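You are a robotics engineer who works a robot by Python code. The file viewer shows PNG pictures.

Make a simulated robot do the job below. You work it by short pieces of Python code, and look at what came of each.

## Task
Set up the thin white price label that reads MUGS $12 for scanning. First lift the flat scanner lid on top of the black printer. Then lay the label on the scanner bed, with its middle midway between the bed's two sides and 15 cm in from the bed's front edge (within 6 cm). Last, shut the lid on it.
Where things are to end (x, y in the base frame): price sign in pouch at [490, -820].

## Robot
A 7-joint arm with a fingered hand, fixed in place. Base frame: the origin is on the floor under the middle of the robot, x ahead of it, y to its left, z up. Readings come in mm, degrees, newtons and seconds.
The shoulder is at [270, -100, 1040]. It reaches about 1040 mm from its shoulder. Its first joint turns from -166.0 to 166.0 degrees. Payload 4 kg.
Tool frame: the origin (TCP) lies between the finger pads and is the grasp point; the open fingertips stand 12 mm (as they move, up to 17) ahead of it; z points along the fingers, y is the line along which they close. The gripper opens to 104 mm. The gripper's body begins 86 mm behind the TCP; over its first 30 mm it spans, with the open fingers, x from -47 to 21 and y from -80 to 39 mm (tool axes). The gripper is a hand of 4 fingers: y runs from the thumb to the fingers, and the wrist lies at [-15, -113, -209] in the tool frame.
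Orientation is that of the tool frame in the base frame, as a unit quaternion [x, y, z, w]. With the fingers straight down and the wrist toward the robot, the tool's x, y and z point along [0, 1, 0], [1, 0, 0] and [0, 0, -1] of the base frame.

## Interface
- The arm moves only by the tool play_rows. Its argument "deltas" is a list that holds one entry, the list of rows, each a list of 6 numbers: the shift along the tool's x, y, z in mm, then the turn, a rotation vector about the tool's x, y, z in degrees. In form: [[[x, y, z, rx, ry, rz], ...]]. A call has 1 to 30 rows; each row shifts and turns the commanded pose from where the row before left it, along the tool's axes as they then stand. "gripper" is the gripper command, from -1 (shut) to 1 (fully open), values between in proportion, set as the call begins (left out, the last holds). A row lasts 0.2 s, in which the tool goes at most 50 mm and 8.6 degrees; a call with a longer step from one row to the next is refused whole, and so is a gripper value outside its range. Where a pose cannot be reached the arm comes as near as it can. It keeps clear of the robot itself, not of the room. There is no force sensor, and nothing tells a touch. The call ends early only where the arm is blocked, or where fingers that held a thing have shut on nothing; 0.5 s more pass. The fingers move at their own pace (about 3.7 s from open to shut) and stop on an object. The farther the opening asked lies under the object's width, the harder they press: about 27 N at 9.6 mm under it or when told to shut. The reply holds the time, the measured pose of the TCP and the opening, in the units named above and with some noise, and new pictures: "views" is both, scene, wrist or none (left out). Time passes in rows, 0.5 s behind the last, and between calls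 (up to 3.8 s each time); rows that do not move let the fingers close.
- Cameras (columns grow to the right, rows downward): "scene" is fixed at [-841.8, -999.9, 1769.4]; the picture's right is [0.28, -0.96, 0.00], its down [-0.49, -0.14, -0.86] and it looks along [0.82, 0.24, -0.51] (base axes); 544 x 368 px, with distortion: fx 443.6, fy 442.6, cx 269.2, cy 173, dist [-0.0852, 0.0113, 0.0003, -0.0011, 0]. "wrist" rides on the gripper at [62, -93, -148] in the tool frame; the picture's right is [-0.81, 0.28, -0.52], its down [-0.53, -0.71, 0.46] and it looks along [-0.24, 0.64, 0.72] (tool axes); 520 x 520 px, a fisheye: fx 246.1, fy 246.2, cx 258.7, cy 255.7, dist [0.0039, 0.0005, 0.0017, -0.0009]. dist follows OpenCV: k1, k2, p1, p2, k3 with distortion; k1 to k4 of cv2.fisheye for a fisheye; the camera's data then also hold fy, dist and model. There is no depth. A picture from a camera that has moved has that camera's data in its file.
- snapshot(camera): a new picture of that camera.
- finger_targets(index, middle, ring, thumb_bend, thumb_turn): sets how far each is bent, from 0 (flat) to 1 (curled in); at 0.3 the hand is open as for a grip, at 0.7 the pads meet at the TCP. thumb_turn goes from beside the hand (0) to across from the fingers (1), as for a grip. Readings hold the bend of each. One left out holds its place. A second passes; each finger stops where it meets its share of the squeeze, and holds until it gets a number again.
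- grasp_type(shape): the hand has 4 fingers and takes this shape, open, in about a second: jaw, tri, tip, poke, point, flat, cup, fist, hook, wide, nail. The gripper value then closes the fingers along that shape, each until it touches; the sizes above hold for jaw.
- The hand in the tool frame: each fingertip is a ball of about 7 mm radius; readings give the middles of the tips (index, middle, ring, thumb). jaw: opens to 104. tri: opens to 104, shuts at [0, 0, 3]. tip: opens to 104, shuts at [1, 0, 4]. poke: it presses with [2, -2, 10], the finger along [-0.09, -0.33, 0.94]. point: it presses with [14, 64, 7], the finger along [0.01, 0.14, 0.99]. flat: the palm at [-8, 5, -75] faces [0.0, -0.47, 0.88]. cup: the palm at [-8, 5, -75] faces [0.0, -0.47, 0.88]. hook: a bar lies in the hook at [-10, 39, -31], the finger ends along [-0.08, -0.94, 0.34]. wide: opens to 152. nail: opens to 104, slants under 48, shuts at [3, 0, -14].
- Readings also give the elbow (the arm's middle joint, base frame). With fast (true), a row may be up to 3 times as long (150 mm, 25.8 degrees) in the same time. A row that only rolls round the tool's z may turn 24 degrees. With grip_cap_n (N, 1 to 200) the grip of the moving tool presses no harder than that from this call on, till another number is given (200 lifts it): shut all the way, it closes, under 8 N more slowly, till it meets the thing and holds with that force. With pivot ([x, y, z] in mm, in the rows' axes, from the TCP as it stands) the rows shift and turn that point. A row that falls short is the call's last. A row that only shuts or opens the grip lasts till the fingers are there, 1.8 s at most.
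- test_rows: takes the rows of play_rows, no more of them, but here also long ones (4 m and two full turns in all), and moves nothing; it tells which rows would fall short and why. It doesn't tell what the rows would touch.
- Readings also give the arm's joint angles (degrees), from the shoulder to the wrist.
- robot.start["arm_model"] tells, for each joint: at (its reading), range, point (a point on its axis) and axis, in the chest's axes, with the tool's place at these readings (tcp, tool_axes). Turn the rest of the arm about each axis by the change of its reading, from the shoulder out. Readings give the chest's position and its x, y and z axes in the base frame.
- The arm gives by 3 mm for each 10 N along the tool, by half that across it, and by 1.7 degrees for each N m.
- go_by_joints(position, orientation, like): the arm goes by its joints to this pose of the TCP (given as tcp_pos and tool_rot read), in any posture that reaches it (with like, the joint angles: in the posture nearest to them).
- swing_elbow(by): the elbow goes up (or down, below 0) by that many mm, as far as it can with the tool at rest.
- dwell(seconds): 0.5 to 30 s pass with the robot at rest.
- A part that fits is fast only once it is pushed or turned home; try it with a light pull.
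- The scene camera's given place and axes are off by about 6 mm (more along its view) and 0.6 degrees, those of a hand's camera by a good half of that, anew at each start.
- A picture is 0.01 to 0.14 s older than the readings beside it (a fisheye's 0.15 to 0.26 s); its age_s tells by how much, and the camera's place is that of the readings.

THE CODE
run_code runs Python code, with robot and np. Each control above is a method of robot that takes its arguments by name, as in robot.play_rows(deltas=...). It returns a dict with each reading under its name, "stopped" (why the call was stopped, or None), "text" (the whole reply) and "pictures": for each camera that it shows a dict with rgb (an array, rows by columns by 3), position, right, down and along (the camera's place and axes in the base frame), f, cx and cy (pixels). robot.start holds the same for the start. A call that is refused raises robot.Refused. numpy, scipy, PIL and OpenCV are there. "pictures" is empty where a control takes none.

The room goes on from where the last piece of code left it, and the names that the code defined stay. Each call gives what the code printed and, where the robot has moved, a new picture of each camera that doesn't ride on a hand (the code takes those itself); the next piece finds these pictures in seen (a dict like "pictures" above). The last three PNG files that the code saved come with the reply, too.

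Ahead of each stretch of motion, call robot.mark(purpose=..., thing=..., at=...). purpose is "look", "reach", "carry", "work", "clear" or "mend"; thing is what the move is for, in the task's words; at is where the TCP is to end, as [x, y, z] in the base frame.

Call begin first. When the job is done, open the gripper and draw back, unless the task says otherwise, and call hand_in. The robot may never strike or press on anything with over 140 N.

Request:
begin()

```text
The code runs in /workdir/runs/start0.
time_s: 0.0
tcp_pos: [144.3, -429.3, 1422.1]
tool_rot: [0.707, 0.707, 0.0, -0.001]
gripper_width: 103.7
shape: jaw
bend: [0.3, 0.3, 0.3, 0.3, 0.97]
fingertips: [[5.9, 57.5, 2.5], [-11.4, 59.0, 3.4], [-27.5, 59.1, 0.5], [0.2, -59.1, 2.3]]
joint angles: [-4.7, -38.3, -63.9, 62.8, -2.8, 115.1, -61.4]
elbow: [28.0, -158.2, 1384.7]
chest position: [270.5, -1.8, 1038.2]
chest axes: [[1.0, 0.0, -0.0009], [0.0, 1.0, 0.0014], [0.0009, -0.0014, 1.0]]
at 0 s; pictures: scene
```

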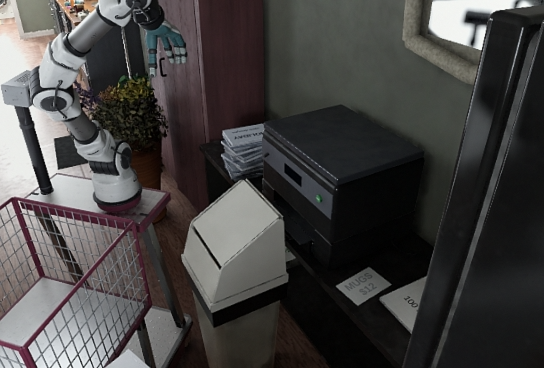

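```python
import numpy as np, cv2, json
from PIL import Image
print(robot.start.keys())
print(json.dumps(robot.start['arm_model'],default=str))
s=robot.snapshot(camera='scene')
w=robot.snapshot(camera='wrist')
print(s['text']); print(w['text'])
P=s['pictures']['scene']; W=w['pictures']['wrist']
print({k:v for k,v in P.items() if k!='rgb'})
print({k:v for k,v in W.items() if k!='rgb'})
Image.fromarray(P['rgb']).resize((1632,1104),Image.BICUBIC).save('s0.png')
Image.fromarray(W['rgb']).resize((1040,1040),Image.BICUBIC).save('w0.png')
```

```text
dict_keys(['stopped', 'text', 'time_s', 'tcp_pos', 'tool_rot', 'gripper_width', 'shape', 'bend', 'fingertips', 'joint angles', 'elbow', 'chest position', 'chest axes', 'pictures', 'arm_model'])
{"at": [-4.75, -38.28, -63.92, 62.76, -2.75, 115.12, -61.37], "range": [[-164.0, 164.0], [-84.0, 118.0], [-147.0, 147.0], [2.0, 147.0], [-164.0, 164.0], [-115.0, 115.0], [-172.0, 172.0]], "point": [[-0.8, -98.7, -142.9], [-0.9, -98.5, 1.1], [-79.5, -104.9, 100.9], [-246.2, -154.5, 344.7], [-265.2, -235.8, 440.1], [-242.5, -438.6, 594.2], [-200.2, -438.8, 538.4]], "axis": [[0.0009, -0.0014, -1.0], [-0.0828, 0.9966, -0.0015], [-0.618, -0.0502, 0.7846], [0.6658, 0.4973, 0.5562], [0.0888, -0.793, 0.6027], [0.7006, 0.4798, 0.5281], [0.6033, -0.0033, -0.7975]], "slides": [false, false, false, false, false, false, false], "tcp": [-128.6, -424.4, 385.2], "tool_axes": [[0.0014, 1.0, -0.003], [1.0, -0.0014, 0.0019], [0.0019, -0.003, -1.0]]}
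taken
taken
{'position': array([-841.8, -999.9, 1769.4]), 'right': array([ 0.2825, -0.9593,  0.    ]), 'down': array([-0.4907, -0.1445, -0.8593]), 'along': array([ 0.8243,  0.2427, -0.5116]), 'f': 443.6, 'cx': 269.2, 'cy': 173.0, 'fy': 442.6, 'dist': array([-0.0852,  0.0113,  0.0003, -0.0011,  0.    ]), 'model': 'radial', 'age_s': 0.039}
{'position': array([  51.9, -363.9, 1570.5]), 'right': array([ 0.274 , -0.8106,  0.5175]), 'down': array([-0.7145, -0.5317, -0.4546]), 'along': array([ 0.6436, -0.2452, -0.725 ]), 'f': 246.1, 'cx': 258.7, 'cy': 255.7, 'fy': 246.2, 'dist': array([ 0.0039,  0.0005,  0.0017, -0.0009]), 'model': 'fisheye', 'age_s': 0.193}
at 0 s; pictures: s0.png, w0.png
```

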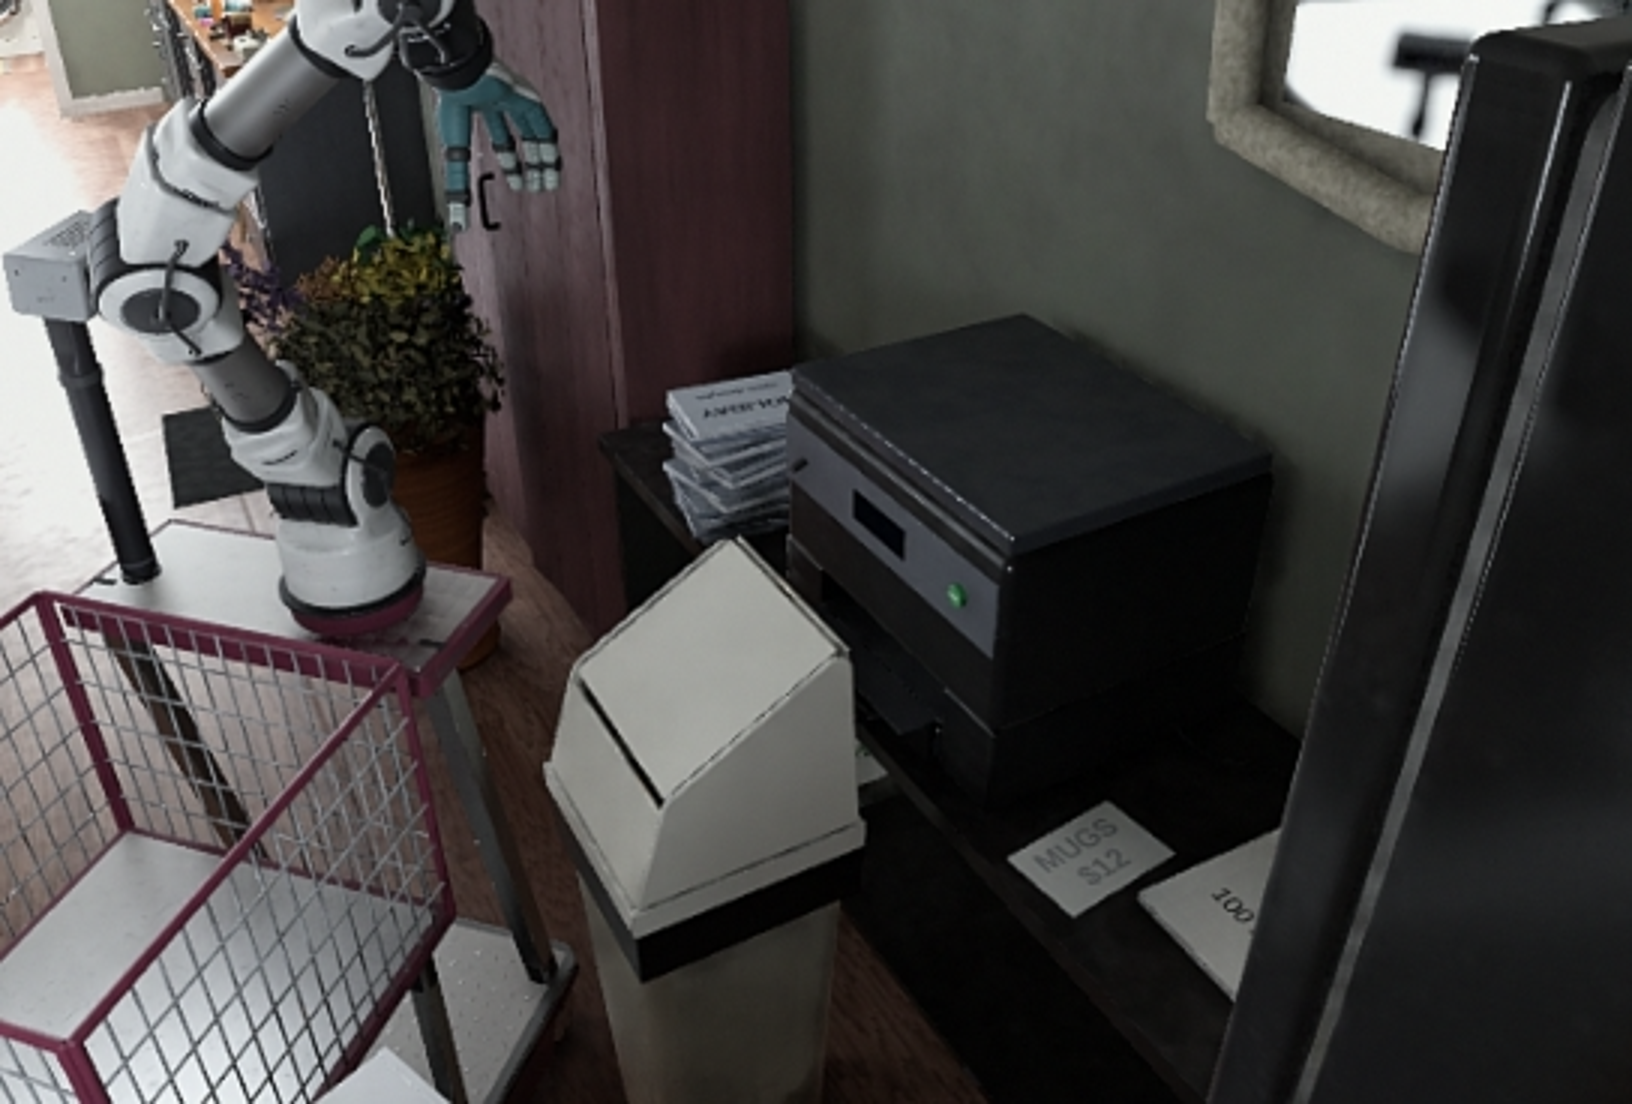

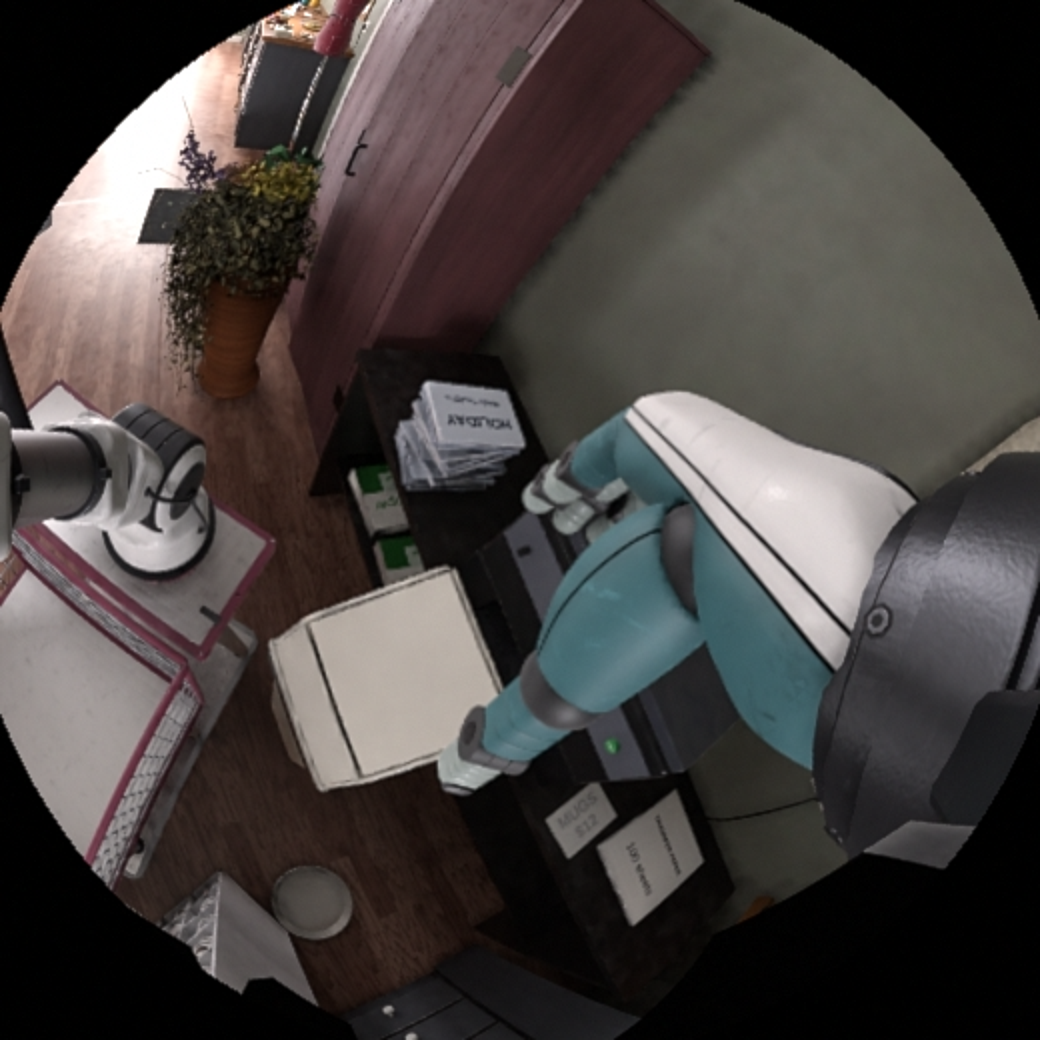

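```python
def avg(cam,n=8):
    ims=[robot.snapshot(camera=cam)['pictures'][cam] for _ in range(n)]
    p=dict(ims[-1]); p['rgb']=np.mean([i['rgb'].astype(float) for i in ims],0)
    for k in ['position','right','down','along']:
        p[k]=np.mean([i[k] for i in ims],0)
    return p
def crop(p,x0,y0,x1,y1,sc,name,gam=0.5,grid=True,pts=None):
    a=np.clip(p['rgb'].astype(float)/255,0,1)**gam*255
    a=a[y0:y1,x0:x1].astype(np.float32)
    b=np.clip(cv2.resize(a,None,fx=sc,fy=sc,interpolation=cv2.INTER_CUBIC),0,255).astype(np.uint8).copy()
    if grid:
        st=10 if (x1-x0)<250 else 20
        for x in range((x0//st+1)*st,x1,st):
            X=int((x-x0+.5)*sc); cv2.line(b,(X,0),(X,8),(255,255,0),1); cv2.putText(b,str(x),(X-12,20),0,0.38,(255,255,0),1)
        for y in range((y0//st+1)*st,y1,st):
            Y=int((y-y0+.5)*sc); cv2.line(b,(0,Y),(8,Y),(255,255,0),1); cv2.putText(b,str(y),(10,Y+4),0,0.38,(255,255,0),1)
    if pts is not None:
        for (u,v) in pts:
            cv2.circle(b,(int((u-x0+.5)*sc),int((v-y0+.5)*sc)),3,(255,0,0),1)
    Image.fromarray(b).save(name)
def Kof(p): return np.array([[p['f'],0,p['cx']],[0,p['fy'],p['cy']],[0,0,1.]])
def Rof(p): return np.array([p['right'],p['down'],p['along']])
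def ray(p,u,v):
    pt=np.array([[[u,v]]],float)
    if p['model']=='fisheye':
        x=(u-p['cx'])/p['f'];y=(v-p['cy'])/p['fy'];td=np.hypot(x,y);t=td;k=p['dist']
        for _ in range(20): t=td/(1+k[0]*t**2+k[1]*t**4+k[2]*t**6+k[3]*t**8)
        d=np.array([x/td*np.sin(t),y/td*np.sin(t),np.cos(t)])
    else:
        q=cv2.undistortPoints(pt,Kof(p),np.array(p['dist']))[0,0]; d=np.array([q[0],q[1],1.])
    d=Rof(p).T@d
    return np.array(p['position'],float),d/np.linalg.norm(d)
def proj(p,X):
    X=np.atleast_2d(np.array(X,float)); c=(X-p['position'])@Rof(p).T
    if p['model']=='fisheye':
        r=np.hypot(c[:,0],c[:,1]);t=np.arctan2(r,c[:,2]);k=p['dist'];td=t*(1+k[0]*t**2+k[1]*t**4+k[2]*t**6+k[3]*t**8)
        return np.stack([p['cx']+p['f']*td*c[:,0]/r,p['cy']+p['fy']*td*c[:,1]/r],1)
    return cv2.projectPoints(c,np.zeros(3),np.zeros(3),Kof(p),np.array(p['dist']))[0][:,0]
def tri(*obs):
    A=np.zeros((3,3));b=np.zeros(3);rs=[]
    for p,u,v in obs:
        o,d=ray(p,u,v);M=np.eye(3)-np.outer(d,d);A+=M;b+=M@o;rs.append((o,M))
    X=np.linalg.solve(A,b)
    return X.round(1),[round(float(np.linalg.norm(M@(X-o))),1) for o,M in rs]
def onz(p,u,v,z):
    o,d=ray(p,u,v); return o+d*(z-o[2])/d[2]
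P0=avg('scene',12);W0=avg('wrist',12)
crop(P0,245,90,445,280,6,'a.png',0.45)
crop(W0,220,240,390,480,5,'b.png',0.5)
crop(P0,280,220,440,368,7,'c.png',0.45)
print(robot.snapshot(camera='scene').keys())
```

```text
dict_keys(['stopped', 'text', 'taken', 'pictures'])
at 0 s; pictures: a.png, b.png, c.png
```

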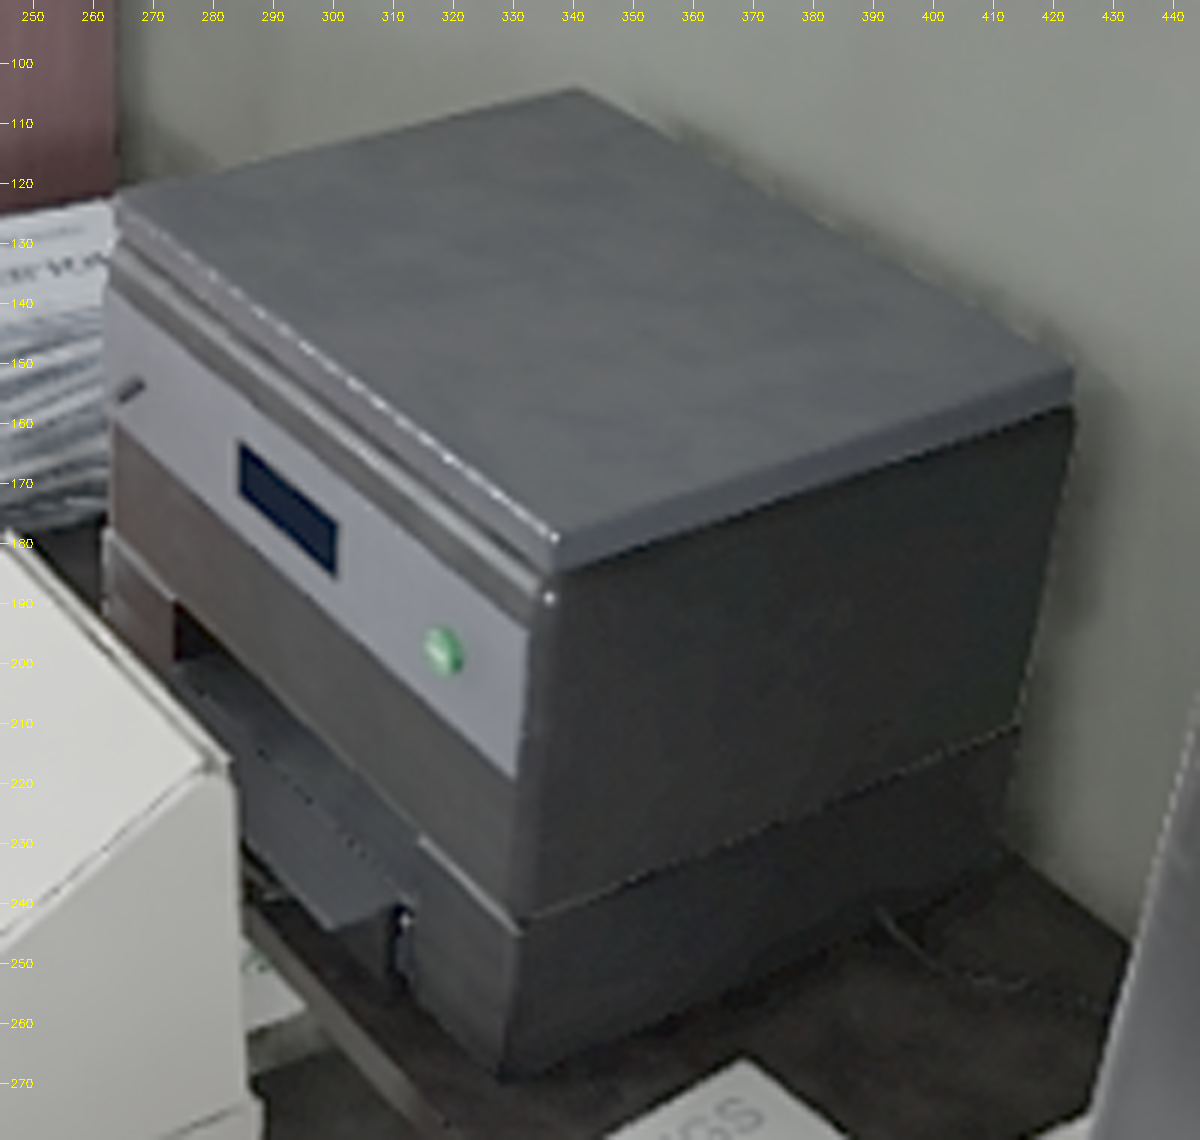

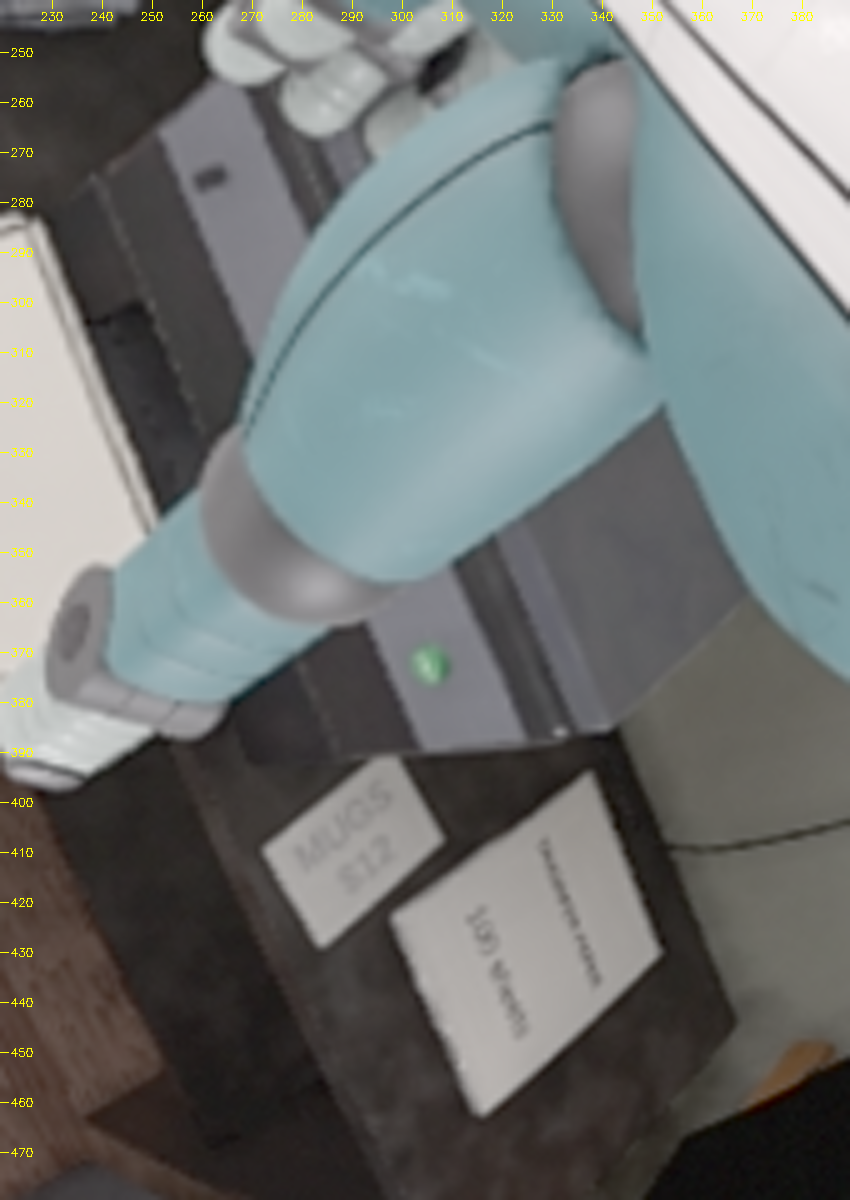

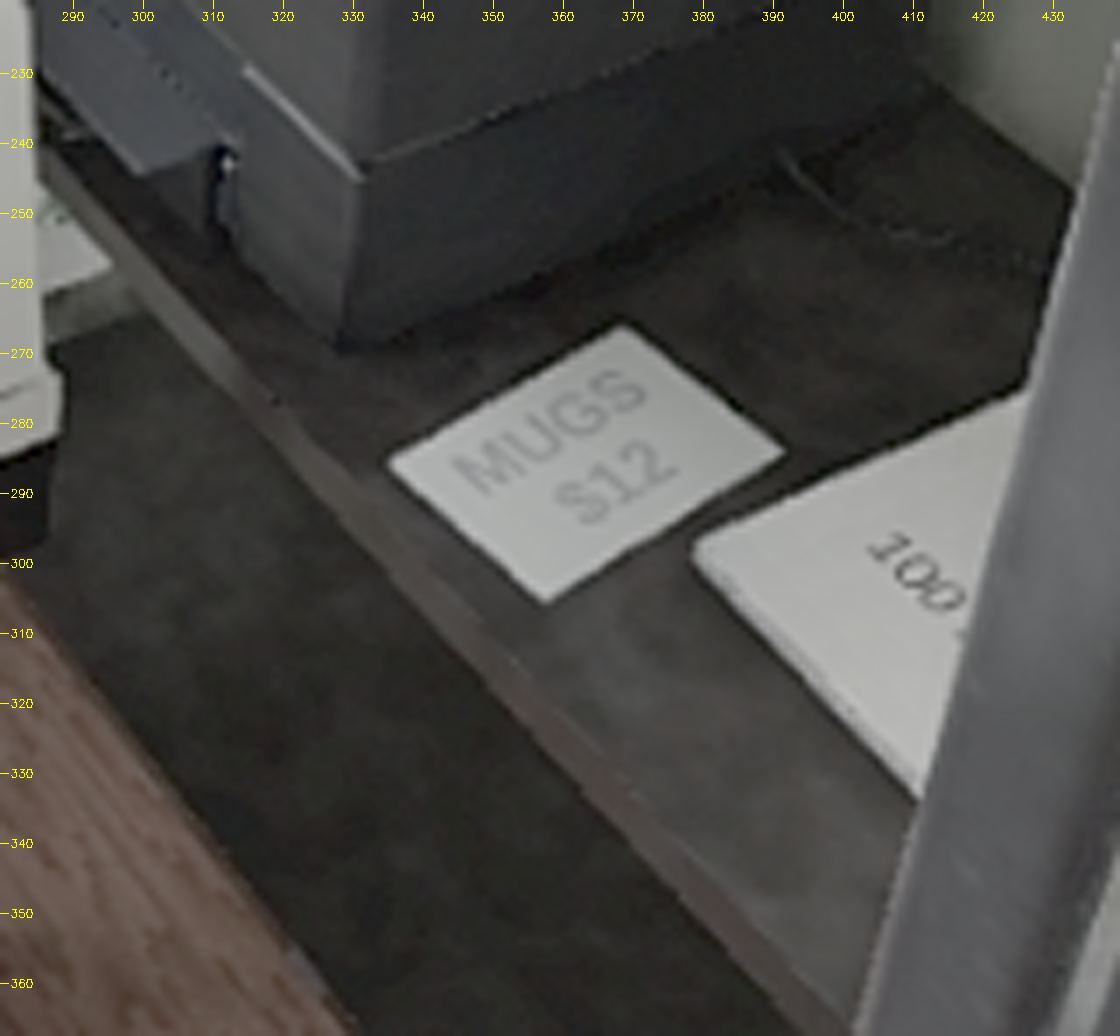

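```python
def pix(x0,y0,sc): return lambda X,Y:(X/sc+x0-.5,Y/sc+y0-.5)
a=pix(245,90,6);b=pix(220,240,5);c=pix(280,220,7)
pairs={'lab_FL':(c(387,464),b(261,848)),'lab_FR':(c(546,604),b(322,950)),'lab_BR':(c(787,452),b(446,839)),
'btn':(a(443,651),b(430,665)),'lidFR':(a(557,538),b(612,726)),'bodyFR':(a(549,597),b(560,732)),'papFL':(c(694,545),b(391,914)),
'slot':(a(131,390),b(211,179)),'panelBL':(a(111,418),b(158,134)),'panelBR':(a(517,782),b(424,752)),'panelTR':(a(529,630),b(530,742)),'footFR':(c(342,352),b(248,765))}
for k,(p,q) in pairs.items(): print(k,tri((P0,*p),(W0,*q)))
s3=lambda X,Y:(X/3-.5,Y/3-.5); w2=lambda X,Y:(X/2-.5,Y/2-.5)
for k,(p,q) in {'binTL':((738,537),(453,567)),'binTR':((848,652),(505,690)),'binlidL':((580,680),(308,625)),'binlidR':((663,806),(358,775)),'cartC':((508,580),(275,540)),'cartD':((418,680),(203,652)),'shelfL':((600,437),(358,350))}.items(): print(k,tri((P0,*s3(*p)),(W0,*w2(*q))))
```

```text
lab_FL (array([ 173.7, -909.3,  758. ]), [6.8, 6.8])
lab_FR (array([ 108.1, -988.4,  760.2]), [6.7, 6.7])
lab_BR (array([  226. , -1083.1,   762.1]), [5.8, 5.8])
btn (array([ 272.7, -823.9, 1009.6]), [5.7, 5.7])
lidFR (array([ 240.5, -880.9, 1107.1]), [4.0, 4.0])
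bodyFR (array([ 240.6, -878.6, 1071.8]), [5.7, 5.7])
papFL (array([  152.2, -1045. ,   764.7]), [8.7, 8.7])
slot (array([ 497.6, -590.5, 1008. ]), [6.0, 6.0])
panelBL (array([ 542.7, -563.5,  960.7]), [6.1, 6.1])
panelBR (array([ 233.8, -871.4,  964.3]), [6.0, 6.0])
panelTR (array([ 233.7, -871.3, 1056. ]), [5.4, 5.4])
footFR (array([ 233.1, -876.8,  762.1]), [8.6, 8.6])
binTL (array([ 465.1, -519.9,  914.9]), [5.3, 5.3])
binTR (array([ 338.7, -694.6,  866.3]), [4.7, 4.7])
binlidL (array([ 303.4, -369. ,  782.3]), [5.4, 5.4])
binlidR (array([ 123.5, -546.1,  783.6]), [7.8, 7.8])
cartC (array([ 359.5, -258. ,  872.4]), [2.5, 2.5])
cartD (array([ 155.9, -254.9,  868.2]), [0.7, 0.7])
shelfL (array([ 911.1, -123.7,  776.5]), [5.3, 5.3])
at 0 s; pictures: none, as the robot has not moved
```

```python
from scipy.spatial.transform import Rotation as Rot, Slerp
from scipy.optimize import least_squares
am=robot.start['arm_model']; CH=np.array(robot.start['chest position']);CA=np.array(robot.start['chest axes'])
q0=np.array(am['at']);RNG=np.array(am['range']);PT=np.array(am['point']);AX=np.array(am['axis']);AX/=np.linalg.norm(AX,axis=1)[:,None]
OFF=np.array(robot.start['tcp_pos'])-(CH+CA.T@np.array(am['tcp']));print(OFF)
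def fk(q,pts=False):
    R=np.eye(3);t=np.zeros(3);ps=[]
    for i in range(7):
        ps.append(CH+CA.T@(R@PT[i]+t))
        Ri=Rot.from_rotvec(AX[i]*np.radians(q[i]-q0[i])).as_matrix()
        t=t+R@(PT[i]-Ri@PT[i]);R=R@Ri
    p=CH+CA.T@(R@np.array(am['tcp'])+t)+OFF;Rt=CA.T@R@np.array(am['tool_axes']).T
    return (p,Rt,np.array(ps)) if pts else (p,Rt)
def ik(p,R,qi,w=0.05):
    qi=np.clip(np.array(qi,float),RNG[:,0]+.1,RNG[:,1]-.1)
    def f(q):
        pp,RR=fk(q);return np.r_[pp-p,np.degrees(Rot.from_matrix(RR@R.T).as_rotvec())*5,w*(q-qi)]
    r=least_squares(f,qi,bounds=(RNG[:,0],RNG[:,1]));return r.x,np.linalg.norm(r.fun[:6])
np.set_printoptions(precision=1,suppress=True,linewidth=160)
s2=np.sqrt(.5)
def un(X): X=np.array(X);return np.array([(X[0]+X[1])*s2,(X[0]-X[1])*s2,X[2]])
print('lid',[un(onz(P0,*a(*p),1105)) for p in [(557,538),(113,196),(578,86),(1075,366)]])
print('label',[un(onz(P0,*c(*p),760)) for p in [(387,464),(546,604),(787,452),(624,323)]])
print('edge',[un(onz(P0,*c(*p),760)) for p in [(60,165),(240,365),(520,670),(630,790),(820,985)]])
print('back',[un(onz(P0,*c(*p),760)) for p in [(935,85),(1070,188)]])
print('foot',[un(onz(P0,*c(*p),760)) for p in [(342,352),(925,100)]])
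print('wedge',[un(onz(W0,*b(*p),760)) for p in [(195,770),(290,990),(400,1195),(737,1022),(625,735)]])
crop(W0,0,260,400,520,3,'a.png',0.5)
crop(P0,310,160,360,205,20,'b.png',0.45)
crop(W0,300,340,360,395,18,'c.png',0.45)
```

```text
[ 2.05332 -2.56072 -0.82158]
lid [array([-446.4,  800.9, 1105. ]), array([   5.4,  800.3, 1105. ]), array([  16. , 1156.4, 1105. ]), array([-436.6, 1154.2, 1105. ])]
label [array([-519.5,  772.5,  760. ]), array([-620.3,  783.4,  760. ]), array([-602.2,  934.9,  760. ]), array([-499. ,  924.9,  760. ])]
edge [array([-269.8,  750.3,  760. ]), array([-434.3,  750. ,  760. ]), array([-643.9,  751.4,  760. ]), array([-715.4,  751.7,  760. ]), array([-823.3,  755.9,  760. ])]
back [array([-436.9, 1185.4,  760. ]), array([-532.7, 1185.7,  760. ])]
foot [array([-450.1,  796.5,  760. ]), array([-443.7, 1171.8,  760. ])]
wedge [array([-436.6,  733. ,  760. ]), array([-633.6,  727.7,  760. ]), array([-860.7,  733.3,  760. ]), array([-1011.6,  1164.1,   760. ]), array([-641.8, 1168.5,  760. ])]
at 0 s; pictures: a.png, b.png, c.png
```

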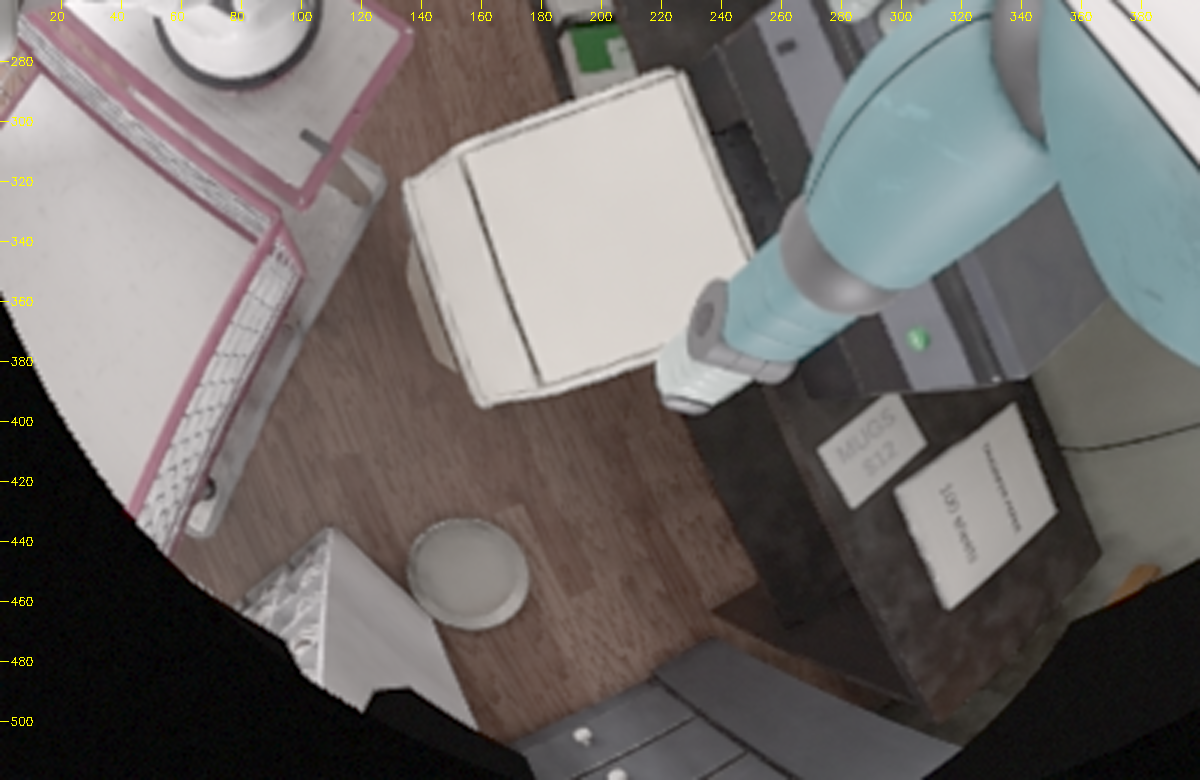

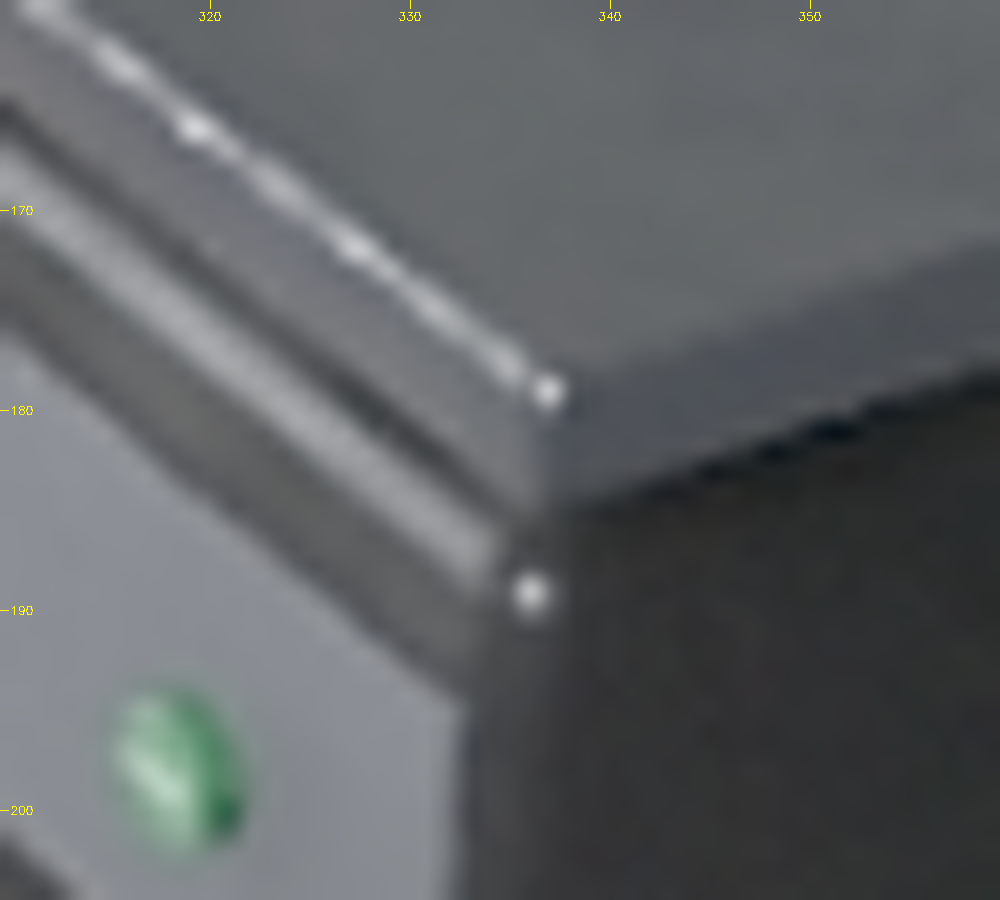

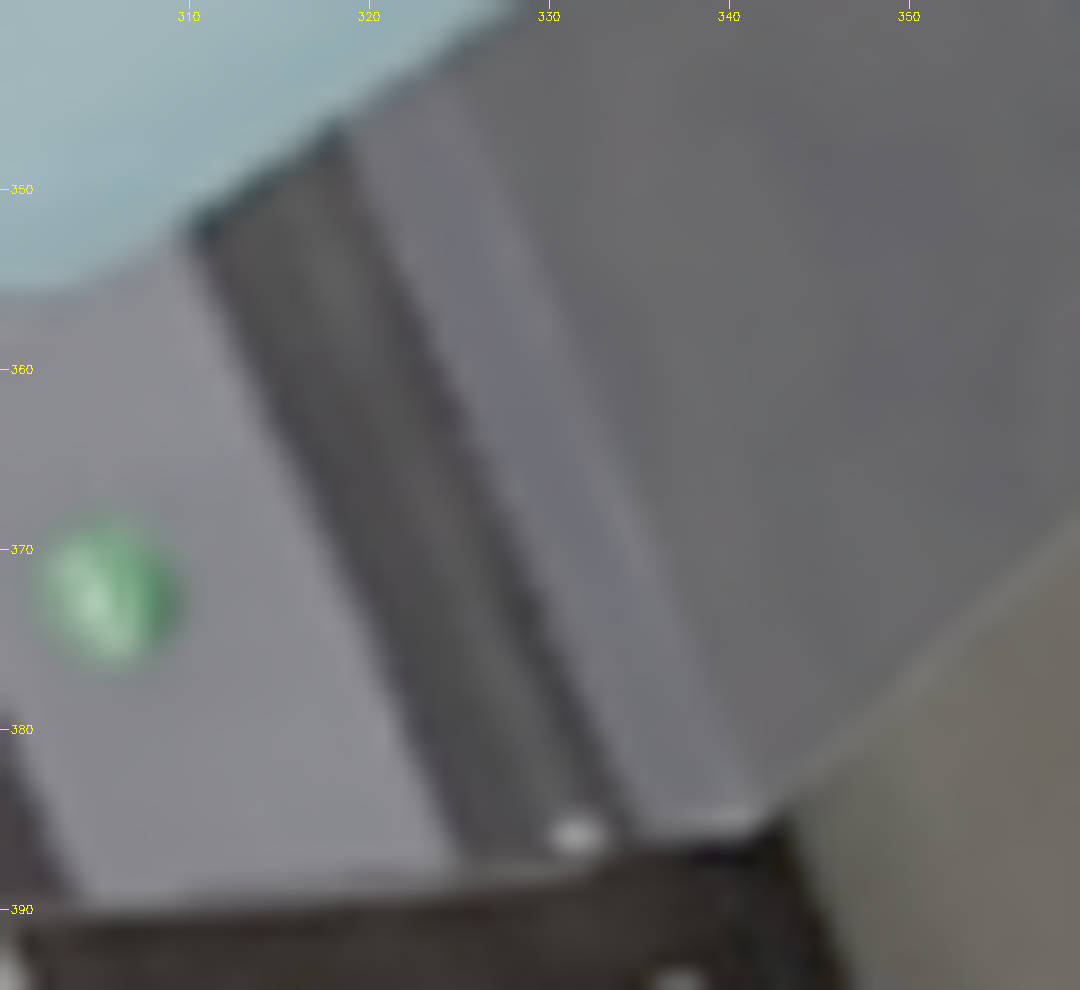

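```python
U=np.array([s2,s2,0]);N=np.array([s2,-s2,0]);Z=np.array([0,0,1.])
def B(u,n,z): return u*U+n*N+z*Z
def ori(pitch,yaw=0,roll=0):
    # palm-up; pitch>0 fingers down ; yaw>0 ccw (toward +u)
    R0=np.array([-U,-Z,N]).T
    return Rot.from_rotvec(Z*np.radians(yaw)).as_matrix()@R0@Rot.from_rotvec([-np.radians(pitch),0,0]).as_matrix()@Rot.from_rotvec([0,0,np.radians(roll)]).as_matrix()
print(ori(30)[:,2])
FT=np.array([-3,59,3.5]);TH=np.array([0,-60,2.])
poses=[('pre',B(-170,700,1110),ori(10),FT),('touch',B(-170,785,1085),ori(10),FT),('45',B(-170,915,1320),ori(-10),FT),('70',B(-170,1035,1395),ori(-25),FT),('90',B(-170,1140,1415),ori(-40),FT),
('drag',B(-562,835,767),ori(35,-15),TH),('pinch',B(-570,715,760),ori(0,-15),np.zeros(3)),('bed',B(-225,760,1085),ori(0,-15),np.zeros(3)),('slide',B(-225,930,1090),ori(60,-15),np.zeros(3))]
for q7 in [110,-170]:
    q=q0.copy();q[6]=q7
    for nm,p,R,t in poses:
        q,e=ik(p-R@t,R,q);ps=fk(q,True)[2]
        print(nm,q,round(e,1),'elbow',un(ps[3]),'wr',un(ps[5]),un(ps[6]))
    print()
```

```text
[ 0.6 -0.6 -0.5]
pre [  0.4 -18.5 -78.6 120.4  15.4  29.2 129.6] 0.1 elbow [   2.6  198.9 1443.8] wr [-157.8  517.2 1317.6] [-157.7  565.  1266.4]
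touch [ -34.1  -20.7 -105.2  113.5    6.1   23.5  141.3] 0.1 elbow [ -44.6  269.3 1432. ] wr [-157.7  602.1 1292.5] [-157.7  649.9 1241.4]
45 [ -48.8  -22.2 -107.7   84.7    6.4   29.   148.7] 0.0 elbow [ -49.1  311.1 1427. ] wr [-157.7  672.3 1453.6] [-157.7  734.7 1421.9]
70 [ -72.4  -32.1 -119.4   66.2   -0.3   20.2  152.1] 0.0 elbow [ -79.1  403.7 1387.9] wr [-157.8  766.  1462.1] [-157.7  834.5 1447.6]
90 [ -86.6  -47.  -118.    49.8   -5.2    8.9  144.8] 0.0 elbow [ -98.5  502.2 1314.5] wr [-157.7  862.9 1411.1] [-157.7  932.9 1414.8]
drag [ -68.8  -80.9 -147.    43.   -26.2   47.6  147.1] 0.1 elbow [-259.5  452.3 1073.1] wr [-510.3  698.   932.7] [-515.9  719.   866.1]
pinch [ -38.9  -84.  -125.5   73.4  -10.1   13.4  109.9] 0.2 elbow [-305.4  248.8 1060.4] wr [-501.   513.6  874.4] [-515.5  567.6  832.3]
bed [ -33.1  -25.6 -108.9  126.2   16.6   -4.7  133.9] 0.1 elbow [ -78.7  258.5 1416. ] wr [-156.2  558.5 1199.2] [-170.6  612.6 1157.1]
slide [-104.9  -63.4 -147.    13.4  -31.2  113.1  172. ] 7.5 elbow [ -58.8  613.6 1199. ] wr [-213.2  932.5 1331. ] [-210.4  923.3 1261.6]

pre [ -14.8  -48.2  -69.6  120.4  -50.2   40.7 -172. ] 0.1 elbow [-164.3  139.4 1332.1] wr [-157.8  517.2 1317.7] [-157.7  565.  1266.4]
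touch [ -31.   -45.5  -82.9  113.5  -55.2   36.2 -167. ] 0.0 elbow [-179.8  227.7 1340. ] wr [-157.8  602.2 1292.6] [-157.7  649.9 1241.4]
45 [ -46.6  -43.9  -78.8   84.7  -52.4   39.  -170.7] 0.0 elbow [-167.6  308.8 1349.9] wr [-157.7  672.3 1453.7] [-157.7  734.7 1421.9]
70 [ -66.5  -47.6  -87.9   66.2  -60.    29.7 -170.9] 0.0 elbow [-155.9  413.2 1326.2] wr [-157.8  766.1 1462.2] [-157.7  834.6 1447.6]
90 [ -83.2  -57.5  -90.6   49.8  -72.3   17.1 -172. ] 0.1 elbow [-136.9  514.1 1266.6] wr [-157.7  862.9 1411.2] [-157.6  932.8 1414.8]
drag [ -55.8  -84.  -119.3   65.6  -81.1   45.6 -172. ] 61.2 elbow [-290.  375. 1064.] wr [-440.9  692.8  925.3] [-457.3  713.7  860.5]
pinch [ -37.1  -84.  -123.7   81.6  -88.9    4.  -172. ] 35.2 elbow [-304.8  236.3 1061.4] wr [-460.8  522.1  869.2] [-482.6  574.4  828. ]
bed [ -27.6  -55.6  -84.8  126.1 -104.9   34.6 -119.5] 0.1 elbow [-224.1  195.8 1281.8] wr [-156.2  558.6 1199.4] [-170.6  612.6 1157.2]
slide [ -91.7  -67.8  -89.5   33.6  -76.8  115.  -172. ] 4.5 elbow [-120.4  574.6 1199.5] wr [-205.8  920.  1327.4] [-203.8  912.4 1257.8]
at 0 s; pictures: none, as the robot has not moved
```

```python
ST={}
def upd(r):
    global ST
    ST=r
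    if r.get('stopped'): print('STOPPED',r['stopped'])
    return r
def cur(): return np.array(ST['tcp_pos'],float),Rot.from_quat(ST['tool_rot']).as_matrix()
def tips():
    p,R=cur(); return np.array([un(p+R@np.array(t)) for t in ST['fingertips']])
R=ori(15);p=B(-170,700,1110)-R@FT
q=q0.copy();q[6]=120;q[0]=-25;q[2]=-95;q[1]=-25
q,e=ik(p,R,q);print(q,e)
for s in np.linspace(0,1,6): print(un(fk(q0+(q-q0)*s)[0]))
robot.mark(purpose='reach',thing='scanner lid',at=p.tolist())
r=upd(robot.go_by_joints(position=p.tolist(),orientation=Rot.from_matrix(R).as_quat().tolist(),like=q.tolist()))
print(r['text']);CMD=(p,R)
print(tips(), fk(r['joint angles'])[0]-cur()[0])
W1=avg('wrist',8);P1=avg('scene',8);S1=ST
crop(W1,0,0,520,520,2,'a.png',0.6)
crop(P1,150,40,440,280,4,'b.png',0.55)
```

```text
[ -3.5 -16.  -81.9 117.   10.9  34.6 135.2] 0.12072024333937471
[-201.5  405.6 1422.1]
[-156.7  492.5 1394.3]
[-124.1  580.8 1355.4]
[-116.8  658.1 1304.4]
[-137.1  706.6 1240.7]
[-173.1  711.9 1167.9]
time_s: 5.0
tcp_pos: [380.7, -624.8, 1167.7]
tool_rot: [-0.306, 0.734, -0.561, 0.233]
gripper_width: 103.8
shape: jaw
bend: [0.3, 0.3, 0.3, 0.3, 0.97]
fingertips: [[5.9, 57.5, 2.5], [-11.4, 59.0, 3.4], [-27.5, 59.1, 0.5], [0.2, -59.1, 2.3]]
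joint angles: [-3.1, -14.3, -82.6, 116.7, 14.3, 35.2, 132.1]
elbow: [173.9, -148.8, 1450.3]
chest position: [270.8, -1.8, 1038.1]
chest axes: [[1.0, 0.0, -0.0011], [0.0, 1.0, 0.0015], [0.0011, -0.0015, 1.0]]
[[-178.6  698.3 1111.6]
 [-161.3  698.7 1109.9]
 [-145.2  695.8 1110.5]
 [-172.7  728.8 1224.1]] [ 0.9 -1.8  1. ]
at 5 s; pictures: scene, a.png, b.png
```

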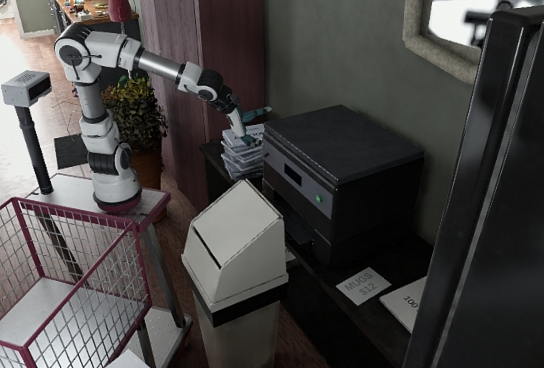

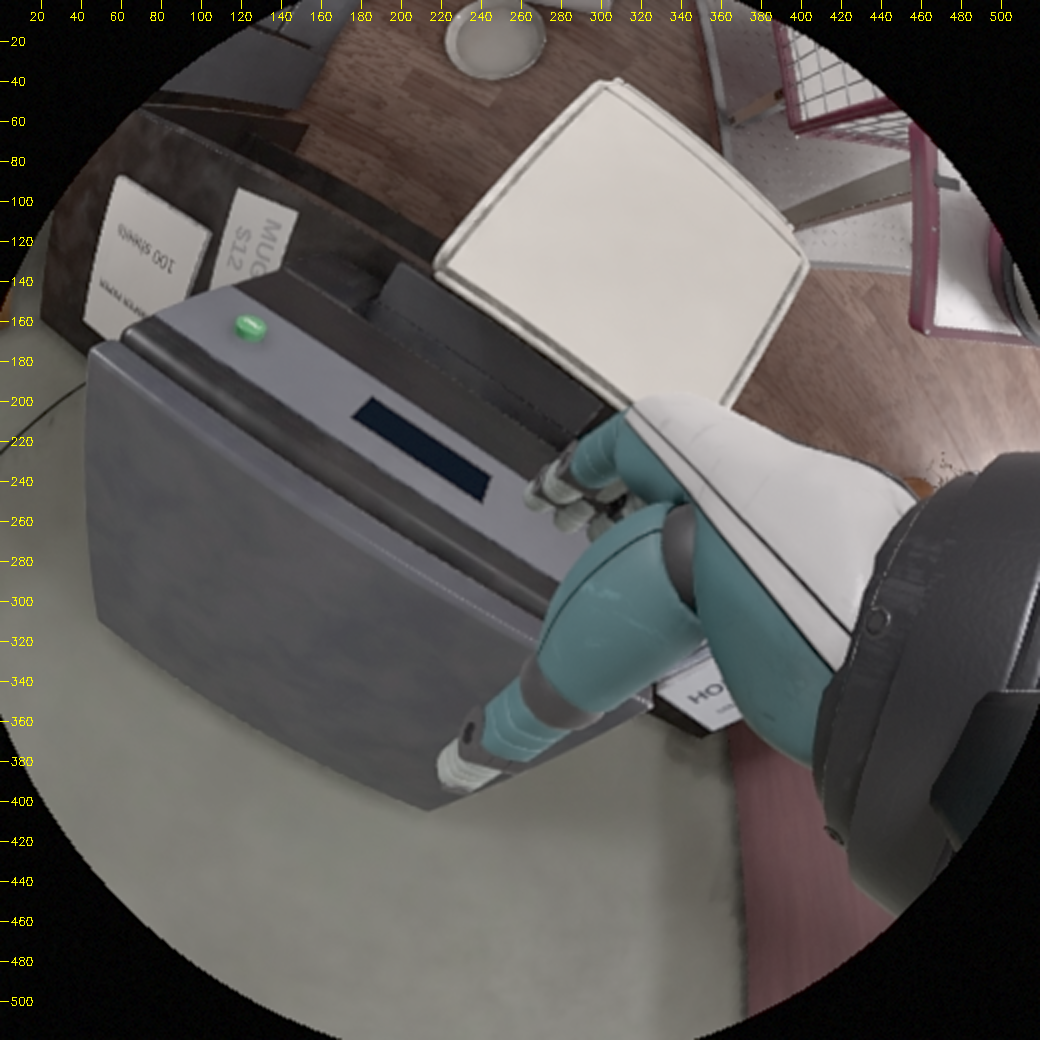

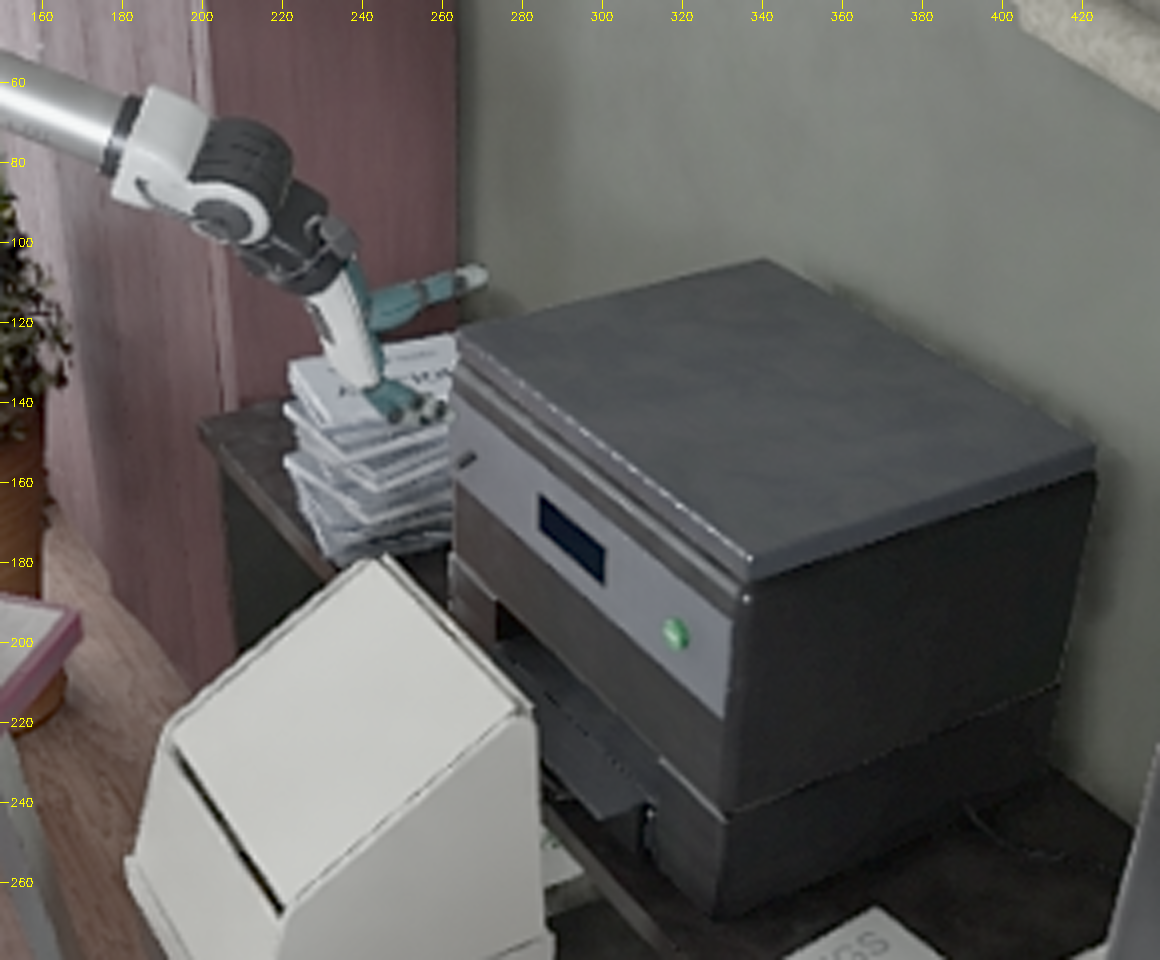

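```python
crop(W1,30,75,170,205,8,'a.png',0.55)
crop(W1,160,120,340,300,6,'b.png',0.55)
crop(W1,20,280,350,420,4,'c.png',0.55)
```

```text
at 5 s; pictures: a.png, b.png, c.png
```

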